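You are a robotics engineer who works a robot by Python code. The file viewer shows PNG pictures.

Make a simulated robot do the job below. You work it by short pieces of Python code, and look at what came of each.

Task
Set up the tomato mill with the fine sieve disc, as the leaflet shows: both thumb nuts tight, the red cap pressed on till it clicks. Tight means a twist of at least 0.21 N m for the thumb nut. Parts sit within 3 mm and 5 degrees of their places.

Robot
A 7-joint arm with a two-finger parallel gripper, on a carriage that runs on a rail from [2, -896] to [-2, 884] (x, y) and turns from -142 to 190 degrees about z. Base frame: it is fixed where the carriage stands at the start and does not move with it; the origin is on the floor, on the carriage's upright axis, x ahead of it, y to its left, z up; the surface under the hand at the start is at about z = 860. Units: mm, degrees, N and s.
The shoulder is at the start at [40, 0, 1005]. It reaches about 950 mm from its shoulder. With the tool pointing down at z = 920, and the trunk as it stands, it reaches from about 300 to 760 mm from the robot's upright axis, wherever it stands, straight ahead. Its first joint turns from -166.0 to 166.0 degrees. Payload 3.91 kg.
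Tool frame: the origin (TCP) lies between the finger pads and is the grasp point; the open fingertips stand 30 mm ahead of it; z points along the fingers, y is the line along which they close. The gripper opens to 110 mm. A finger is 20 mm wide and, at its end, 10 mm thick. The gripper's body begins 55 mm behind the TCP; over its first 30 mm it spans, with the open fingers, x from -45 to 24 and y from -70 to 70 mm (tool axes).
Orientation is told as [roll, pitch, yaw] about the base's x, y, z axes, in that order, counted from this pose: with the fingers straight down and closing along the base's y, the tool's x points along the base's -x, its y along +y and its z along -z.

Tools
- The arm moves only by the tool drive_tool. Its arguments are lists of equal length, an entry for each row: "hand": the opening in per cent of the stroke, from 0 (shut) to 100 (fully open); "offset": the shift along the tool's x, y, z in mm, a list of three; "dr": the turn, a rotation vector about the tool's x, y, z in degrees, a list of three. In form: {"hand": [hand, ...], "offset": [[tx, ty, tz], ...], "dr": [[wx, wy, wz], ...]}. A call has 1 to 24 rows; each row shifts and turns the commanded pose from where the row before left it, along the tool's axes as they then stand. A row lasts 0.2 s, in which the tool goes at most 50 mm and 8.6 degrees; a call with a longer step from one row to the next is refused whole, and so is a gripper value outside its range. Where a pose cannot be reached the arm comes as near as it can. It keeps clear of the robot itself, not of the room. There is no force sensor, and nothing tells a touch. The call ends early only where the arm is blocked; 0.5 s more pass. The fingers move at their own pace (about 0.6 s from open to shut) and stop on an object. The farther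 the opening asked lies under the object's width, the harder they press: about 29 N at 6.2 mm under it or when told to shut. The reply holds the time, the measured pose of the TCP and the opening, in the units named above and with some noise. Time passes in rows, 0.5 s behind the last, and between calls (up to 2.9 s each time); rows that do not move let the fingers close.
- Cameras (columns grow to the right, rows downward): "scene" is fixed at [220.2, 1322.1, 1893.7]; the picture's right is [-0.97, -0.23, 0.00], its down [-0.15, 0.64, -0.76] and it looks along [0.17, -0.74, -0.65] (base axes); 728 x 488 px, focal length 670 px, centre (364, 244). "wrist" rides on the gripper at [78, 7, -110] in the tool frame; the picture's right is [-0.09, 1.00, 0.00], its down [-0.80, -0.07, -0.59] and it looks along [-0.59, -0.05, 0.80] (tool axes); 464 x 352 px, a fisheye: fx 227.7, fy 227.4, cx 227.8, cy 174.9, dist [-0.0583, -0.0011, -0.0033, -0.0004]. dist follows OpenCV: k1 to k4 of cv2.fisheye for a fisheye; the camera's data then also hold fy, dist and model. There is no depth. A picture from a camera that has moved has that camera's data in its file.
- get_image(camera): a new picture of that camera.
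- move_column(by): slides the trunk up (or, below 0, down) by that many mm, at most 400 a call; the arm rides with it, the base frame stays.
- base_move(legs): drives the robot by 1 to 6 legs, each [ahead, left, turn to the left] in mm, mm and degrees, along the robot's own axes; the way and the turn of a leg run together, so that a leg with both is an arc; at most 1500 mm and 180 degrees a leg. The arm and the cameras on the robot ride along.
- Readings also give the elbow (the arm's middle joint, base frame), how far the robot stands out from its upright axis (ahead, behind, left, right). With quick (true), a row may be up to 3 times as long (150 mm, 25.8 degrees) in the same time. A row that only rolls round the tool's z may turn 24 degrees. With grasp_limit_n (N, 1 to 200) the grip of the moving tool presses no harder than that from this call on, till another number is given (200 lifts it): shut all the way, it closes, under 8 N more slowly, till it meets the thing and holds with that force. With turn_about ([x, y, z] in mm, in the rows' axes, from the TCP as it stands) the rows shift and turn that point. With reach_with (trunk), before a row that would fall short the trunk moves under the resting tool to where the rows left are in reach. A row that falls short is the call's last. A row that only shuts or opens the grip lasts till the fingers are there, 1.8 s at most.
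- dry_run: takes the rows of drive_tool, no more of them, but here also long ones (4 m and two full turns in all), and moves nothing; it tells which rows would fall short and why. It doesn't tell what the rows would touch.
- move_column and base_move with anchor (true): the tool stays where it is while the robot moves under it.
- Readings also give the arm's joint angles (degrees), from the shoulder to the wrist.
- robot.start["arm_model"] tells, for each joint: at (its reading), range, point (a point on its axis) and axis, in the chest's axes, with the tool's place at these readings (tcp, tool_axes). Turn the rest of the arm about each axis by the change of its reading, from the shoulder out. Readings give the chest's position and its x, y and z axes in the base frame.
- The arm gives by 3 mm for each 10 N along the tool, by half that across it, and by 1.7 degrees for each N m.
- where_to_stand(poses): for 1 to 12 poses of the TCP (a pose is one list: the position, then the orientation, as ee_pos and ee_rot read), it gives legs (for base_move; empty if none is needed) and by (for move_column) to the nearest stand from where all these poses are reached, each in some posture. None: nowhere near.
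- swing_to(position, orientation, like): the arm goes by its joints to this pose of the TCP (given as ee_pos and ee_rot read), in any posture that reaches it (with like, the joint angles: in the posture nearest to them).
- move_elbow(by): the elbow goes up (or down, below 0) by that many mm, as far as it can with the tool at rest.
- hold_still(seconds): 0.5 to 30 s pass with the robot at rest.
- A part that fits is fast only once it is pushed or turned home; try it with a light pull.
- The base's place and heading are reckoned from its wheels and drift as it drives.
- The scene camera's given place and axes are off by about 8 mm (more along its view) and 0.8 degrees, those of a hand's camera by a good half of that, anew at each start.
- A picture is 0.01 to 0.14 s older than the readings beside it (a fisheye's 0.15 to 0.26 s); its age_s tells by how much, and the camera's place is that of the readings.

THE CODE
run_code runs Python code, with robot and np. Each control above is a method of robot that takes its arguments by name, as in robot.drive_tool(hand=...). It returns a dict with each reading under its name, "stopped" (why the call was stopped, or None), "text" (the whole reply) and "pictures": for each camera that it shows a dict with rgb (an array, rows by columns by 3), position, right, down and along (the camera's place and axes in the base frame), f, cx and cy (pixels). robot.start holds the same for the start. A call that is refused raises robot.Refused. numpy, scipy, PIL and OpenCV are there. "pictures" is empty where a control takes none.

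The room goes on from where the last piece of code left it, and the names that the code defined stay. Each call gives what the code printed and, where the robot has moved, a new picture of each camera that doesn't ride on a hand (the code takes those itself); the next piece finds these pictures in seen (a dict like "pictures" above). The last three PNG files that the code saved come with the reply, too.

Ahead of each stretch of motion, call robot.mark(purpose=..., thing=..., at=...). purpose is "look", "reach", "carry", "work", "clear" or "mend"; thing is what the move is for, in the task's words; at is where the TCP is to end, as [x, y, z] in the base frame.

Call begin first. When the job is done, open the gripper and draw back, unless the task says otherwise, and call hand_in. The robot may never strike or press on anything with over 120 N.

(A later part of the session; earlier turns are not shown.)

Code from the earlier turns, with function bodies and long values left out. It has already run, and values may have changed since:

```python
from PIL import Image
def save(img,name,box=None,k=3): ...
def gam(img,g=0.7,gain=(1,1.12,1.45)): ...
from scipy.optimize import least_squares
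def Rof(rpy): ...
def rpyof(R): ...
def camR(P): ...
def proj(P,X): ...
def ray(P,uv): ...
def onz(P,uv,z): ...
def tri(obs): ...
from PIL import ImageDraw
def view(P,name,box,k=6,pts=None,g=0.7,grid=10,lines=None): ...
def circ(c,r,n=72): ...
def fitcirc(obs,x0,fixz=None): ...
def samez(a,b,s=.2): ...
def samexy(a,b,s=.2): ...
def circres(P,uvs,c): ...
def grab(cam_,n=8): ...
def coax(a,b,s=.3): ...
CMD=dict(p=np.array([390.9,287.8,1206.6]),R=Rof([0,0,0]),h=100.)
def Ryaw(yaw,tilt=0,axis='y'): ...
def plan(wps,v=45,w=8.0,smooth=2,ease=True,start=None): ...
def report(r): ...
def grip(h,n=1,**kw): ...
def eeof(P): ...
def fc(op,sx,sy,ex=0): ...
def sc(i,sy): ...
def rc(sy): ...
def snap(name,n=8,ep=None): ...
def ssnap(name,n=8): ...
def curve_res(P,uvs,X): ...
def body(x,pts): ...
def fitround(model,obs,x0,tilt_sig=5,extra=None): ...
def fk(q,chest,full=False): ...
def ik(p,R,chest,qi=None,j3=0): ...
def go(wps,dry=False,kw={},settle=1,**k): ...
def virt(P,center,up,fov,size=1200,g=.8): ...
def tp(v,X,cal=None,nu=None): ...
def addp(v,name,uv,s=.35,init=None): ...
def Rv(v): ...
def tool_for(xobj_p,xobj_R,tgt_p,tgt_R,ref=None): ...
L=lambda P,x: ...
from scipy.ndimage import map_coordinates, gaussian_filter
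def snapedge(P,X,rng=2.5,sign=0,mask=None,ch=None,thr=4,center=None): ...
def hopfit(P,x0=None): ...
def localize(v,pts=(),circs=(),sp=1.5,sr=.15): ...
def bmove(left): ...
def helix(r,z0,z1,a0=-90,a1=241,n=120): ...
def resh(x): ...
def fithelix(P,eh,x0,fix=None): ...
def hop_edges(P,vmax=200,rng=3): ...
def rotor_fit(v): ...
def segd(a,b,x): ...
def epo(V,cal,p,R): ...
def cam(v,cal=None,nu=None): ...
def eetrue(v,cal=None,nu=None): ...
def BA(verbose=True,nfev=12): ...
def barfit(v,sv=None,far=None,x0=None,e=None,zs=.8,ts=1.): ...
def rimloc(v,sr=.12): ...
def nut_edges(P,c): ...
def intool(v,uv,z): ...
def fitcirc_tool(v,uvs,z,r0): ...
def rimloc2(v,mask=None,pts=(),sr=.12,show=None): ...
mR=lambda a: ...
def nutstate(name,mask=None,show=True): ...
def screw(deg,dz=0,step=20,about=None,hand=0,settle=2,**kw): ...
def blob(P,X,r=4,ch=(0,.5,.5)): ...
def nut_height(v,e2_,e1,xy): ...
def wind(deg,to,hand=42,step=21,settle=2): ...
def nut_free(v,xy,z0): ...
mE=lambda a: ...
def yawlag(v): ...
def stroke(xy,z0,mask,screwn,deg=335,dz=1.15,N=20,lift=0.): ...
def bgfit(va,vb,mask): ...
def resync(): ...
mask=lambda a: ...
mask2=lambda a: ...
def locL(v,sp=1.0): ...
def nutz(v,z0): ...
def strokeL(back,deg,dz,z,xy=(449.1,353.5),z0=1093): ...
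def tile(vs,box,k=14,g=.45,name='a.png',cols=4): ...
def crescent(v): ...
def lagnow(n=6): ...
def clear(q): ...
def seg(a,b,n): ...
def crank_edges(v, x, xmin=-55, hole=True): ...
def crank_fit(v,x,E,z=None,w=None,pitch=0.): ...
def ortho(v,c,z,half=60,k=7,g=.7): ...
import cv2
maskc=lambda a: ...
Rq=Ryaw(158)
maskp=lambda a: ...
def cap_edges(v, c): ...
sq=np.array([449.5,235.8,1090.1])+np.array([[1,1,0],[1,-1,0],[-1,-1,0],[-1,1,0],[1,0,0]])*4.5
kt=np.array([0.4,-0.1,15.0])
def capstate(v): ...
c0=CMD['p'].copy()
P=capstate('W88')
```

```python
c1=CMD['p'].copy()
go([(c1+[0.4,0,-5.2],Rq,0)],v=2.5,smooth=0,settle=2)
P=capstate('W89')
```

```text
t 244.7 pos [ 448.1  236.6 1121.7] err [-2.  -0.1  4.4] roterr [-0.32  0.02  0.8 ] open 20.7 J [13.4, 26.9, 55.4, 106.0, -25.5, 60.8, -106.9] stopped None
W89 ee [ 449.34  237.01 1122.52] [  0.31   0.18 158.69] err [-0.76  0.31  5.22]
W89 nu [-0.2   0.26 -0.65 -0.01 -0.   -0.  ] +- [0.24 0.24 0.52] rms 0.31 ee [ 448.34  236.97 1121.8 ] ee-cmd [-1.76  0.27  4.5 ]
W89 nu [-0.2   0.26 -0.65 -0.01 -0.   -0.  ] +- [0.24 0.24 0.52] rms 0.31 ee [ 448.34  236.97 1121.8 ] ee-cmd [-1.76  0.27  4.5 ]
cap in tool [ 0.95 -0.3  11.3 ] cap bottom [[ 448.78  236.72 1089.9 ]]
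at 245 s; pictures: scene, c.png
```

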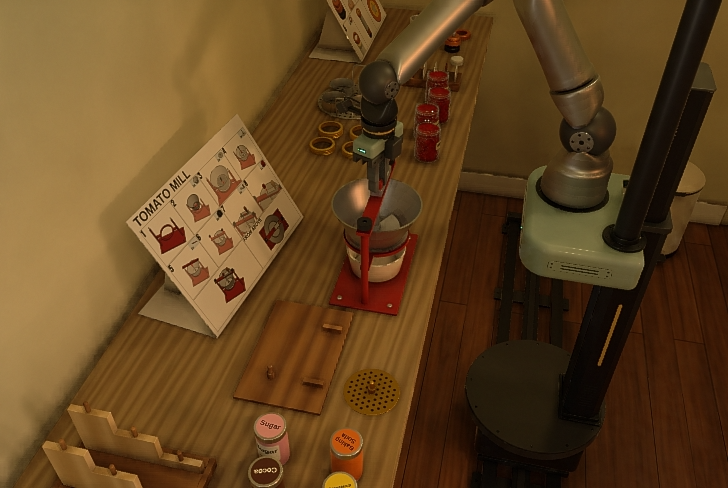

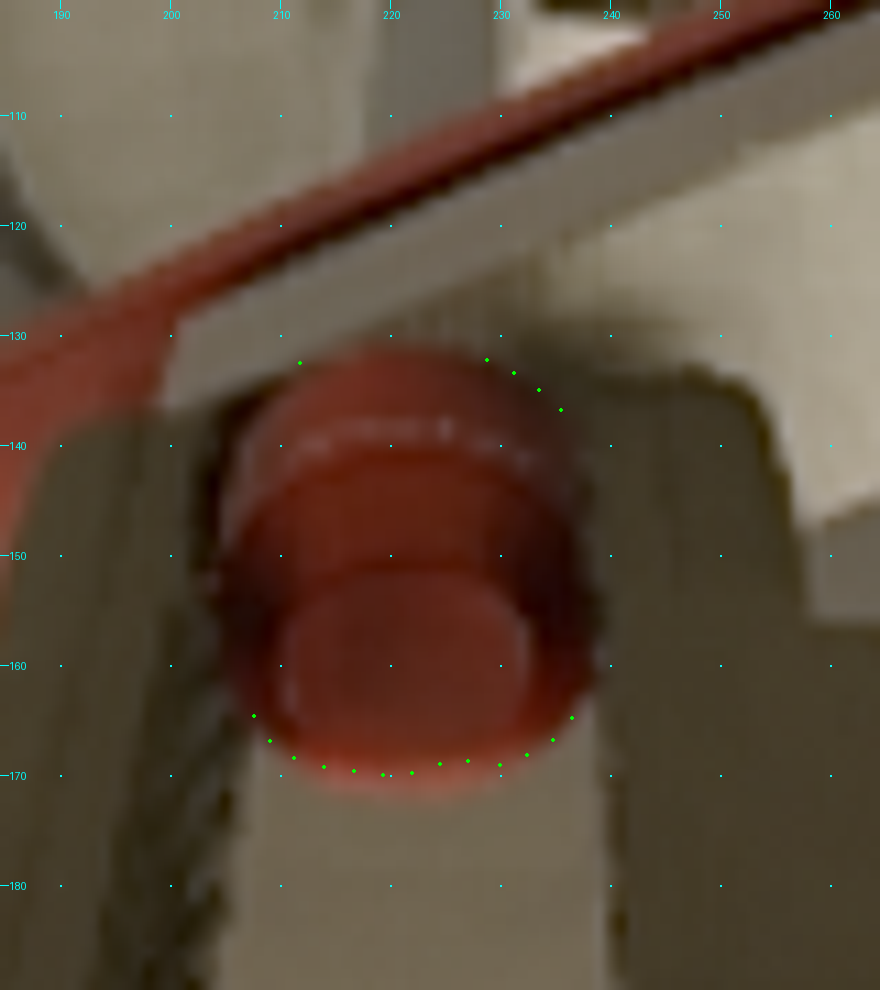

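```python
go([(np.r_[CMD['p'][:2]+[-0.2,-0.2],1128.6],Rq,0)],v=3,smooth=0,settle=3)
P=capstate('W90')
def tile2(vs,box,k,name,g=.7):
    ims=[]
    for v in vs:
        im=Image.fromarray(gam(cam(v)['rgb'],g).astype(np.uint8)).crop(box); im=im.resize((im.width*k,im.height*k),Image.BICUBIC); d=ImageDraw.Draw(im); d.text((3,3),v,fill=(0,255,255))
        for u in range(0,im.width,10*k):
            for w in range(0,im.height,10*k): d.ellipse([u-1,w-1,u+1,w+1],fill=(0,255,255))
        ims.append(im)
    w,h=ims[0].size; o=Image.new('RGB',(w,h*len(ims)))
    for i,im in enumerate(ims): o.paste(im,(0,i*h))
    o.save(name)
tile2(['W88','W90'],(190,90,290,150),9,'a.png')
```

```text
t 246.4 pos [ 449.1  235.9 1122.4] err [-0.8 -0.6 -6.2] roterr [-0.33  0.24  0.6 ] open 20.7 J [13.8, 26.7, 55.6, 106.0, -25.0, 61.1, -107.4] stopped None
W90 ee [ 449.26  237.21 1122.82] [  0.37  -0.26 158.76] err [-0.64  0.71 -5.78]
W90 nu [ 0.35 -0.47  0.18 -0.   -0.    0.  ] +- [0.24 0.24 0.53] rms 0.29 ee [ 448.82  236.45 1122.93] ee-cmd [-1.08 -0.05 -5.67]
W90 nu [ 0.35 -0.47  0.18 -0.   -0.    0.  ] +- [0.24 0.24 0.53] rms 0.29 ee [ 448.82  236.45 1122.93] ee-cmd [-1.08 -0.05 -5.67]
cap in tool [ 0.99 -0.33 11.31] cap bottom [[ 449.02  236.26 1091.03]]
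at 246 s; pictures: scene, c.png, a.png
```

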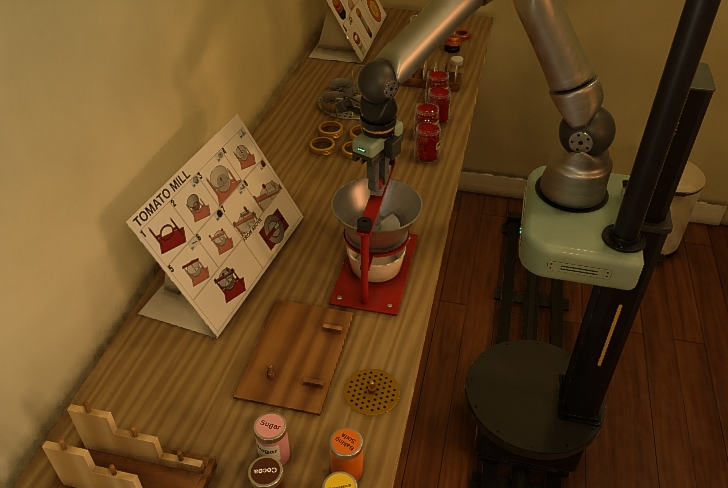

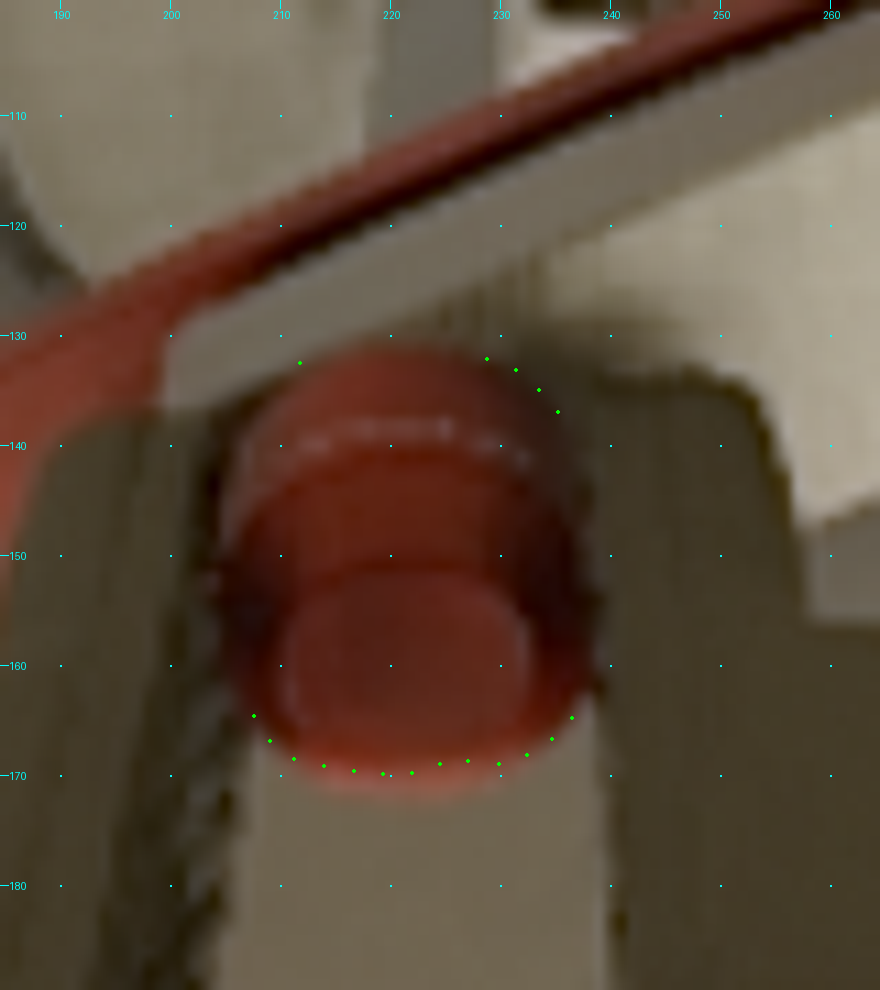

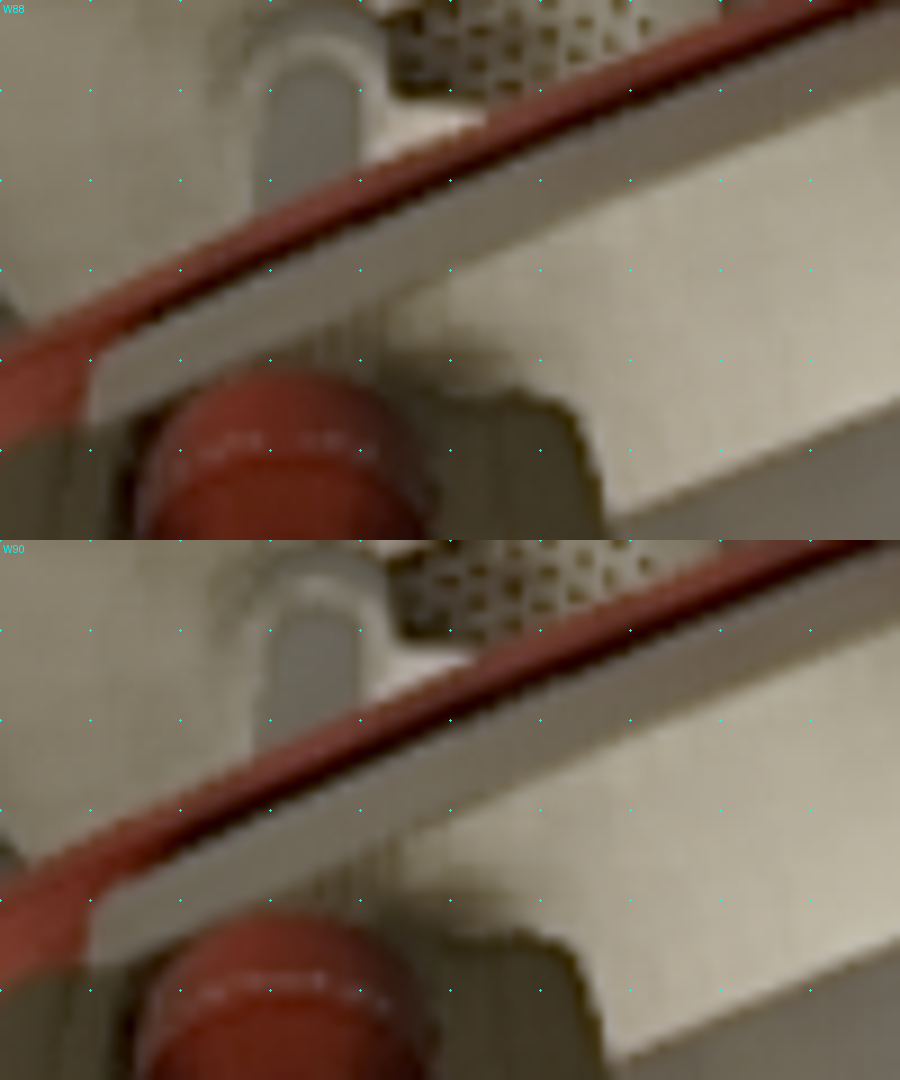

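```python
def edgepos(v,a,b,ch,sign,rng=2.0):
    g=cam(v)['rgb'].astype(float)@np.array(ch); a=np.array(a,float); b=np.array(b,float); t=(b-a)/np.linalg.norm(b-a); n=np.array([-t[1],t[0]])
    s=np.arange(-rng-1,rng+1.001,.05); L=np.linspace(a,b,60)
    pr=np.array([map_coordinates(g,[(L+x*n)[:,1],(L+x*n)[:,0]],order=3).mean() for x in s]); d=np.clip(np.gradient(pr)*sign,0,None); d[d<d.max()*.4]=0
    return round((d*s).sum()/d.sum(),2)
for v in ['W87','W88','W89','W90']:
    print(v,'crank top near edge',edgepos(v,(240,119.6),(280,103.2),(.3,.3,.3),1,3.5),'crank far edge',edgepos(v,(259,146),(288,135),(.3,.3,.3),-1,3.5),'bar lower edge',edgepos(v,(192,124.5),(216,114.5),(0,.5,.5),-1,3.5),'cap top front',edgepos(v,(217,171.5),(226,171.5),(0,.5,.5),1),eetrue(v)[0])
for v in ['W88','W90']:
    print(v,proj(cam(v),[[449.2+14,235,1065.1],[449.5+12,215,1090.1],[449.5+12,215,1091.1]]))
```

```text
W87 crank top near edge -2.16 crank far edge -3.09 bar lower edge 0.13 cap top front -1.94 [ 449.23  236.61 1127.3 ]
W88 crank top near edge -0.18 crank far edge -0.13 bar lower edge 1.57 cap top front -1.92 [ 448.25  236.66 1122.16]
W89 crank top near edge 0.06 crank far edge 0.12 bar lower edge 1.58 cap top front -1.7 [ 448.34  236.97 1121.8 ]
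W90 crank top near edge 0.08 crank far edge -0.04 bar lower edge 0.77 cap top front -1.73 [ 448.82  236.45 1122.93]
W88 [[215.8  114.11]
 [243.51 117.26]
 [243.6  117.84]]
W90 [[215.79 114.05]
 [243.45 117.45]
 [243.55 118.04]]
at 246 s; pictures: none, as the robot has not moved
```

```python
go([(CMD['p']+[0,0,1.6],Rq,0)],v=3,smooth=0,settle=3)
P=capstate('W91')
for v in ['W89','W90','W91']:
    print(v,'crank top near edge',edgepos(v,(240,119.6),(280,103.2),(.3,.3,.3),1,3.5),'crank far edge',edgepos(v,(259,146),(288,135),(.3,.3,.3),-1,3.5),'bar lower edge',edgepos(v,(192,124.5),(216,114.5),(0,.5,.5),-1,3.5),'cap top front',edgepos(v,(217,171.5),(226,171.5),(0,.5,.5),1),eetrue(v)[0])
tile2(['W89','W91'],(190,90,290,150),9,'a.png')
```

```text
t 247.3 pos [ 448.6  235.9 1124.9] err [-1.3 -0.6 -5.3] roterr [-0.17  0.39  0.6 ] open 20.7 J [14.0, 26.5, 55.8, 105.9, -24.8, 61.2, -107.6] stopped None
W91 ee [ 450.8   235.96 1124.27] [  0.3   -0.3  158.69] err [ 0.9  -0.54 -5.93]
W91 nu [-1.07  0.63  0.24  0.01  0.01 -0.  ] +- [0.24 0.24 0.52] rms 0.22 ee [ 448.94  236.3  1124.44] ee-cmd [-0.96 -0.2  -5.76]
W91 nu [-1.07  0.63  0.24  0.01  0.01 -0.  ] +- [0.24 0.24 0.52] rms 0.22 ee [ 448.94  236.3  1124.44] ee-cmd [-0.96 -0.2  -5.76]
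cap in tool [ 0.97 -0.36 11.31] cap bottom [[ 449.13  236.15 1092.54]]
W89 crank top near edge 0.06 crank far edge 0.12 bar lower edge 1.58 cap top front -1.7 [ 448.34  236.97 1121.8 ]
W90 crank top near edge 0.08 crank far edge -0.04 bar lower edge 0.77 cap top front -1.73 [ 448.82  236.45 1122.93]
W91 crank top near edge -0.14 crank far edge -0.26 bar lower edge 0.27 cap top front -1.73 [ 448.94  236.3  1124.44]
at 247 s; pictures: scene, c.png, a.png
```

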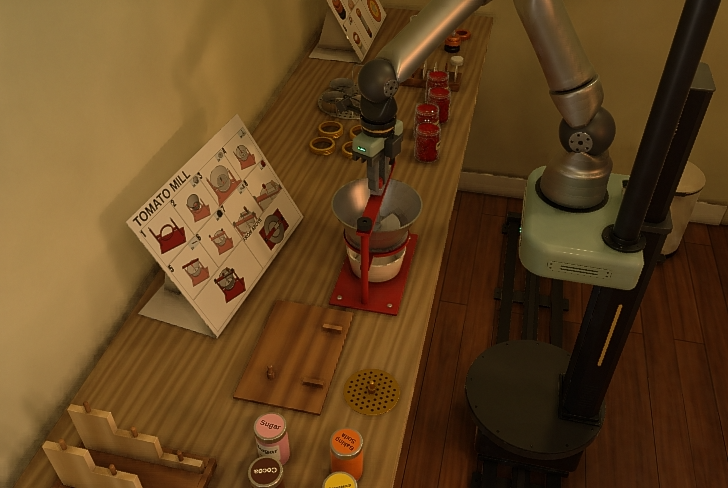

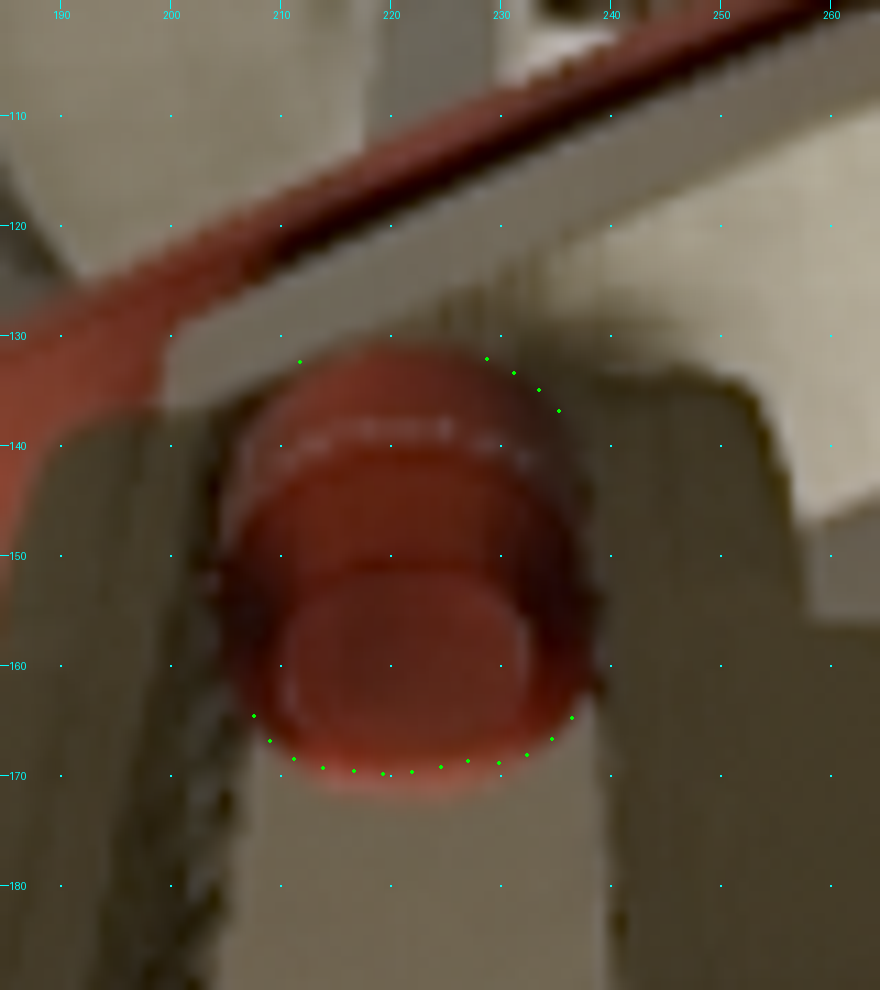

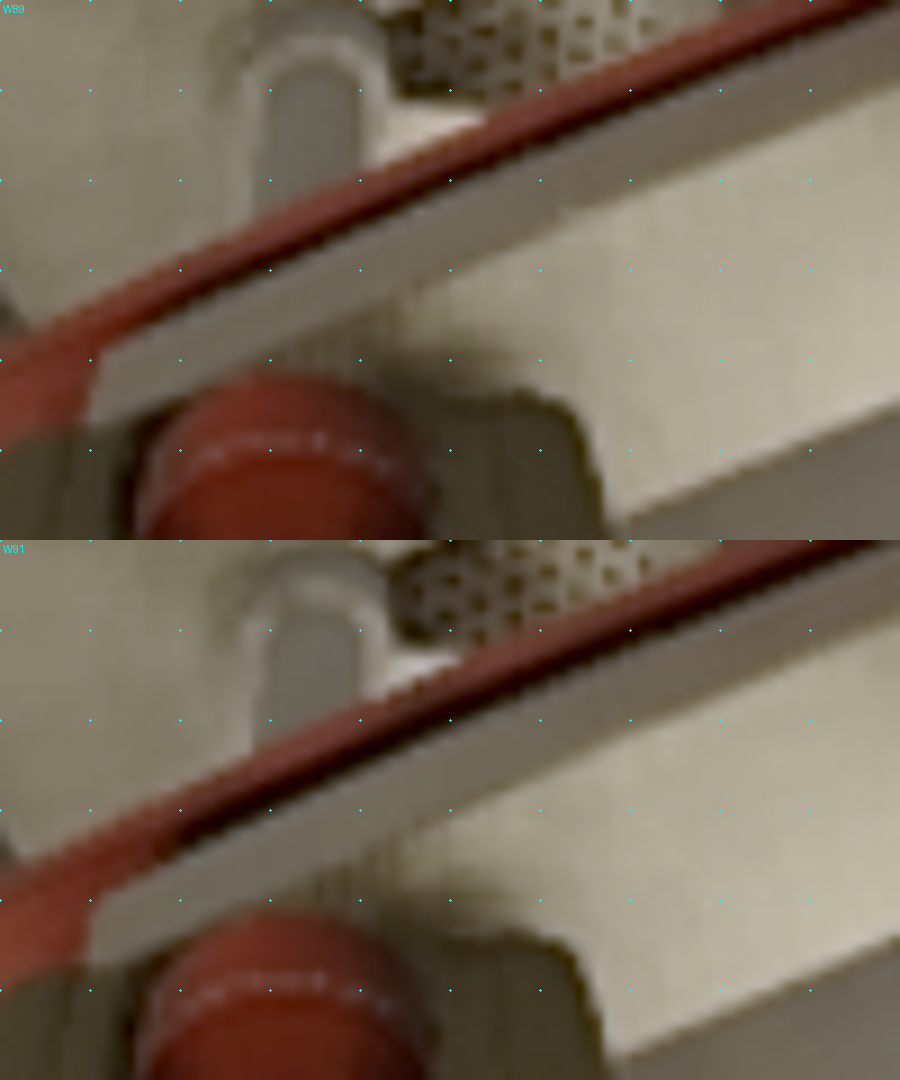

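```python
go([(np.r_[CMD['p'][:2]+[0.2,-0.2],1123.5],Rq,0)],v=3,smooth=0,settle=2)
P=capstate('W92')
robot.mark(purpose='clear',thing='red cap',at=[430,245,1235])
grip(40,1)
P=snap('W93',8)
go([(CMD['p']+[0,0,45],Rq,40),([430,245,1240],Rq,60)],v=30,settle=3)
P=snap('W94',10); S=ssnap('S94')
view(P,'a.png',(0,0,464,352),2,g=.6,grid=50)
view(S,'b.png',(320,130,440,320),5,g=.7)
tile2(['W92','W93'],(190,90,290,180),6,'c.png')
```

```text
t 248.6 pos [ 450.1  236.1 1121.8] err [ 0.  -0.2 -1.7] roterr [-0.2  0.3  0.6] open 20.7 J [13.7, 26.8, 55.5, 106.1, -25.2, 60.9, -107.3] stopped None
W92 ee [ 449.29  237.02 1121.5 ] [  0.29  -0.18 158.75] err [-0.81  0.72 -2.  ]
W92 nu [ 0.32 -0.37  0.48 -0.   -0.    0.  ] +- [0.24 0.24 0.53] rms 0.31 ee [ 448.81  236.35 1121.92] ee-cmd [-1.29  0.05 -1.58]
W92 nu [ 0.32 -0.37  0.48 -0.   -0.    0.  ] +- [0.24 0.24 0.53] rms 0.31 ee [ 448.81  236.35 1121.92] ee-cmd [-1.29  0.05 -1.58]
cap in tool [ 0.9  -0.34 11.29] cap bottom [[ 449.08  236.19 1090.02]]
t 249.2 pos [ 450.4  235.1 1119.9] err [ 0.3 -1.2 -3.6] roterr [-0.11 -0.28  0.8 ] open 44.2 J [13.9, 26.6, 55.4, 106.5, -25.4, 60.2, -107.2] stopped None
W93 ee [ 451.85  235.5  1119.75] [  0.04   0.26 158.72] err [ 1.75 -0.8  -3.75]
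t 251.1 pos [ 429.6  244.1 1235.3] err [-0.4 -0.9 -4.7] roterr [-0.15 -0.37  0.7 ] open 66.4 J [18.2, 17.1, 61.2, 97.8, -15.8, 74.3, -112.7] stopped None
W94 ee [ 429.02  244.11 1234.74] [  0.02   0.27 158.65] err [-0.98 -0.89 -5.26]
at 251 s; pictures: scene, a.png, b.png, c.png
```

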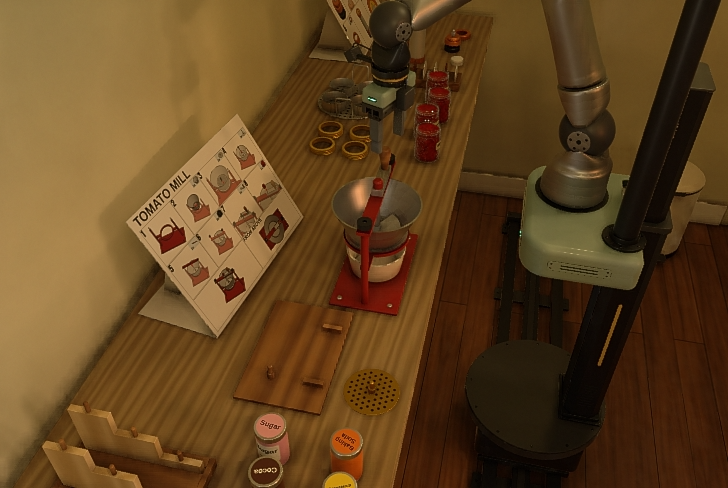

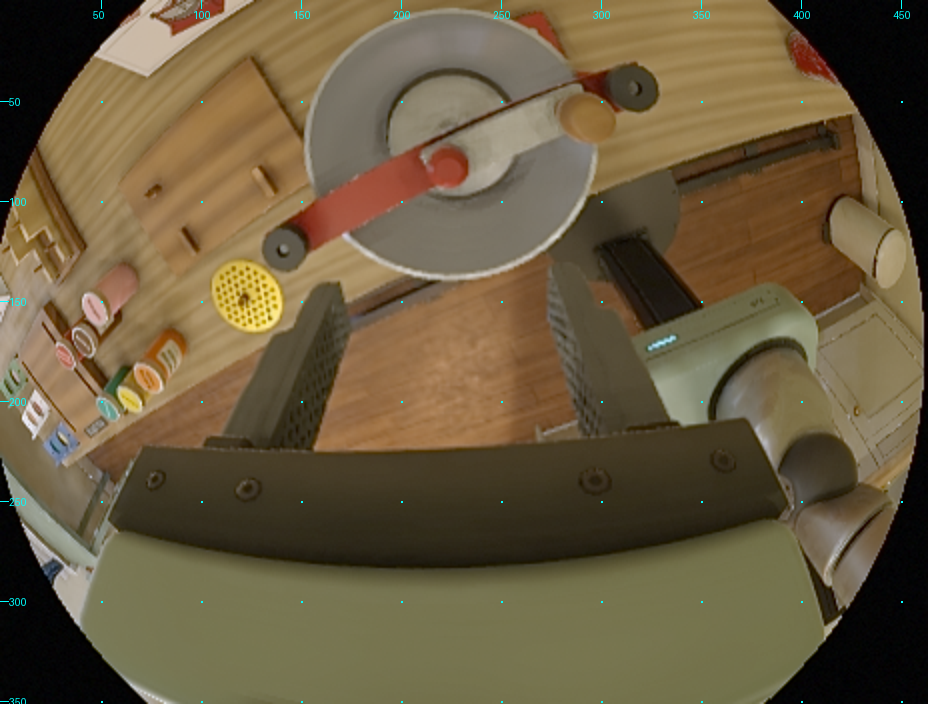

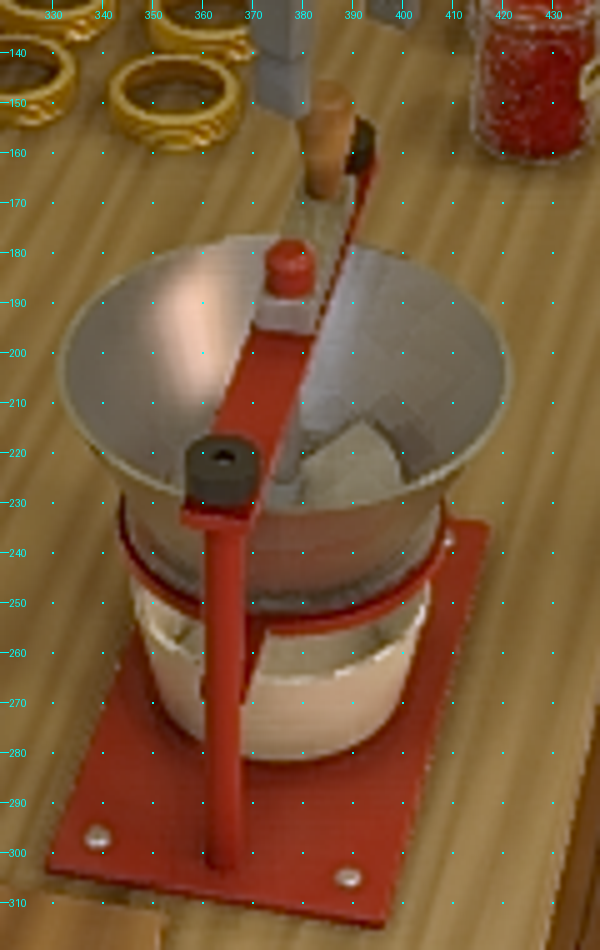

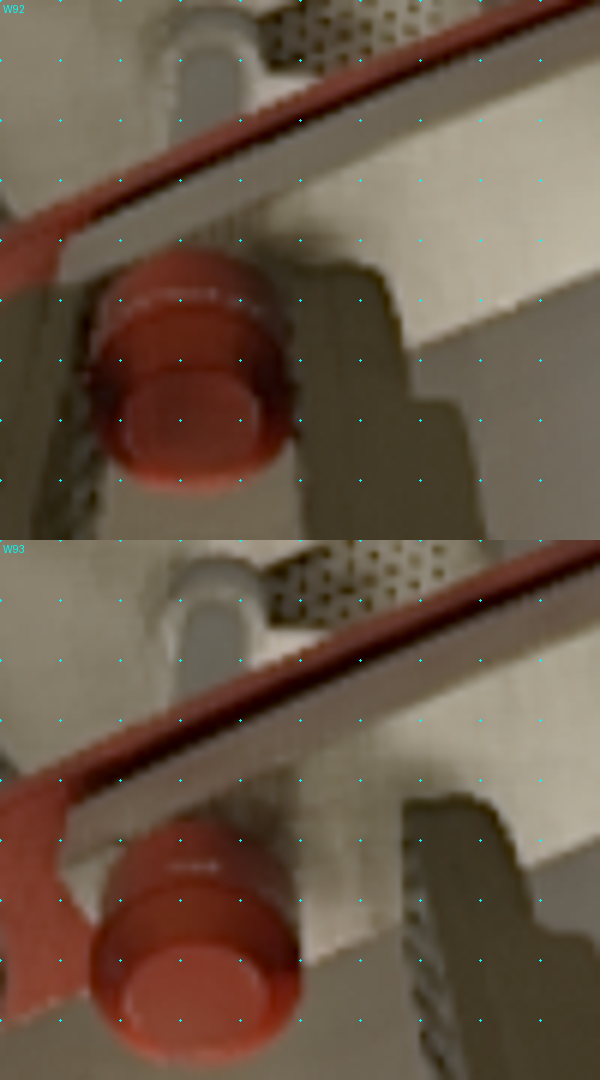

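```python
P,e=rimloc2('W94',mask=lambda a:a[1]<60 and a[0]<270 or a[1]>125 or (a[0]<165 and a[1]<85))
pts=np.vstack([proj(P,circ([448.9,350.6,1090.4],14.9,20)),proj(P,circ([449.5,120.9,1090.4],14.9,20)),proj(P,circ([449.4,235.9,1107],7.1,14)),proj(P,circ([449.4,235.9,1102.5],11.15,20)),proj(P,[[449.4,164,1138.4]])])
view(P,'a.png',(120,15,340,145),4.5,g=.7,pts=pts)
S=cam('S94')
pts=np.vstack([proj(S,circ([448.9,350.6,1090.4],14.9,20)),proj(S,circ([449.5,120.9,1090.4],14.9,20)),proj(S,circ([449.4,235.9,1107],7.1,10)),proj(S,circ([449.4,235.9,1090.1],11.15,14)),proj(S,[[449.4,164,1138.4]])])
view(S,'b.png',(345,140,405,240),10,g=.7,pts=pts)
a=cam('S0')['rgb'].astype(float); b=S['rgb'].astype(float); b=b*(np.median(a.sum(2)/(b.sum(2)+1)))
d=np.abs(cv2.GaussianBlur(a,(0,0),1)-cv2.GaussianBlur(b,(0,0),1)).max(2)
o=gam(S['rgb'],.7).astype(np.uint8).copy(); o[d>18]=(o[d>18]*.4+np.array([0,150,150])).astype(np.uint8)
Image.fromarray(o).resize((1092,732)).save('c.png')
```

```text
W94 nu [ 0.54 -0.04  1.45 -0.01  0.    0.  ] +- [0.45 0.47 0.31] rms 0.29 ee [ 428.76  243.75 1236.12] ee-cmd [-1.24 -1.25 -3.88]
W94 nu [ 0.54 -0.04  1.45 -0.01  0.    0.  ] +- [0.45 0.47 0.31] rms 0.29 ee [ 428.76  243.75 1236.12] ee-cmd [-1.24 -1.25 -3.88]
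at 251 s; pictures: a.png, b.png, c.png
```

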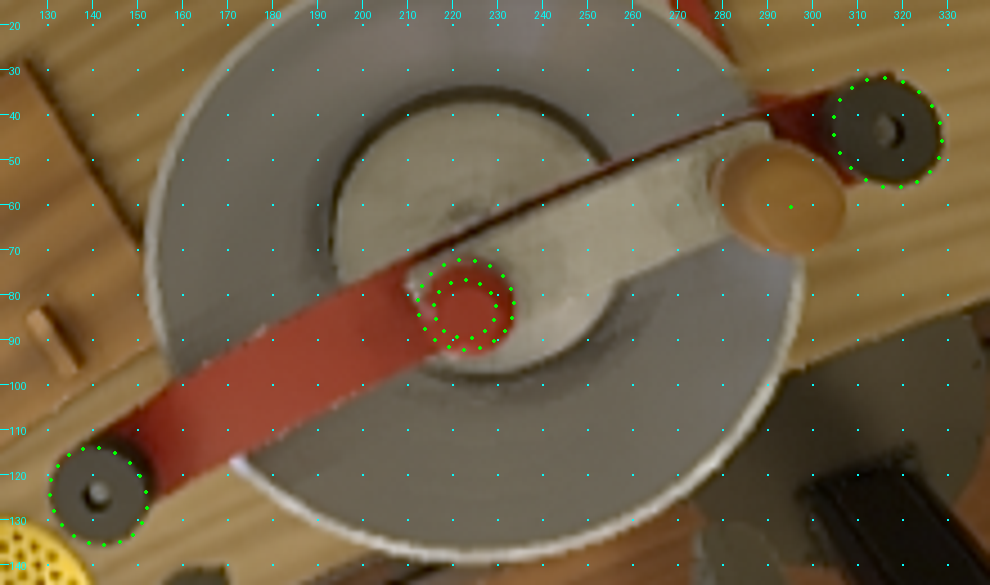

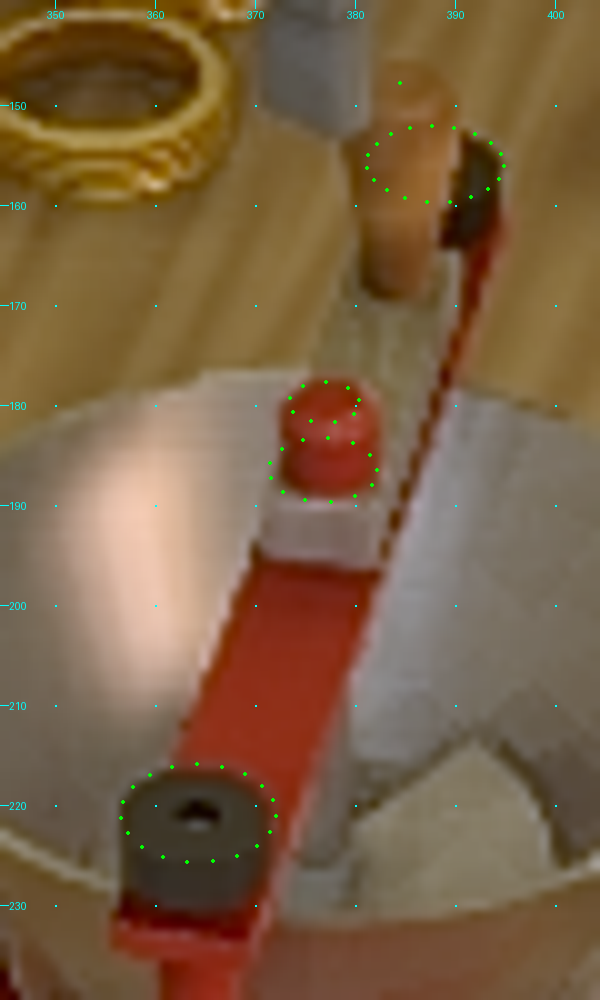

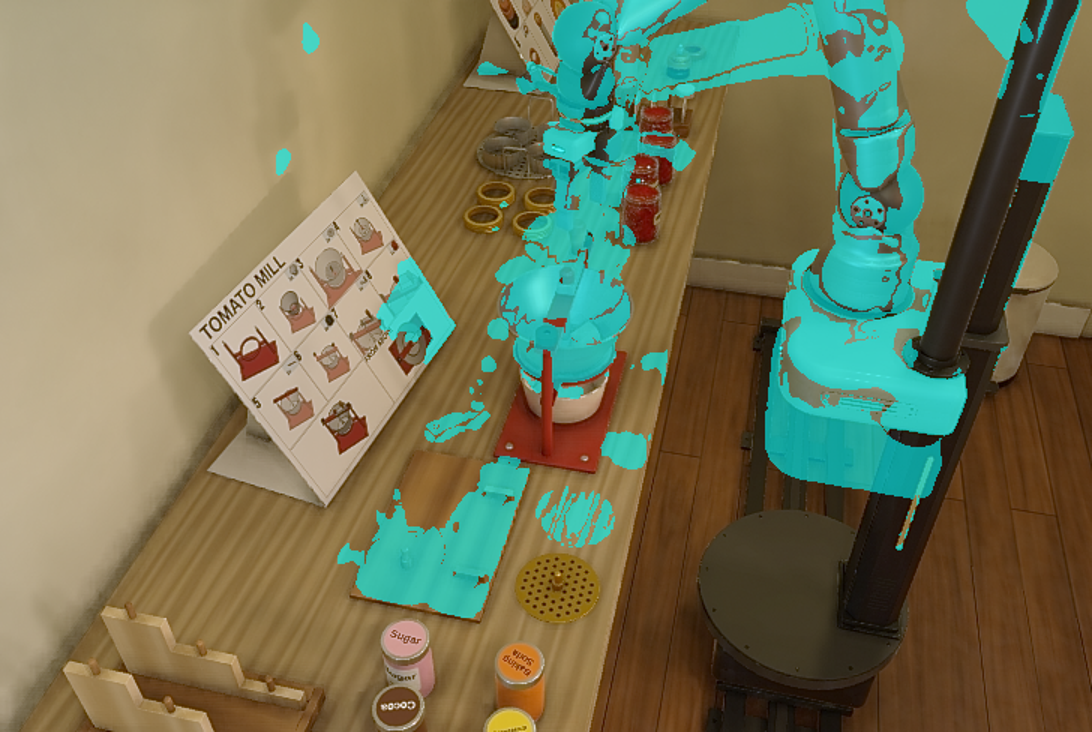

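Request:
hand_in()

```text
Handed in.
```

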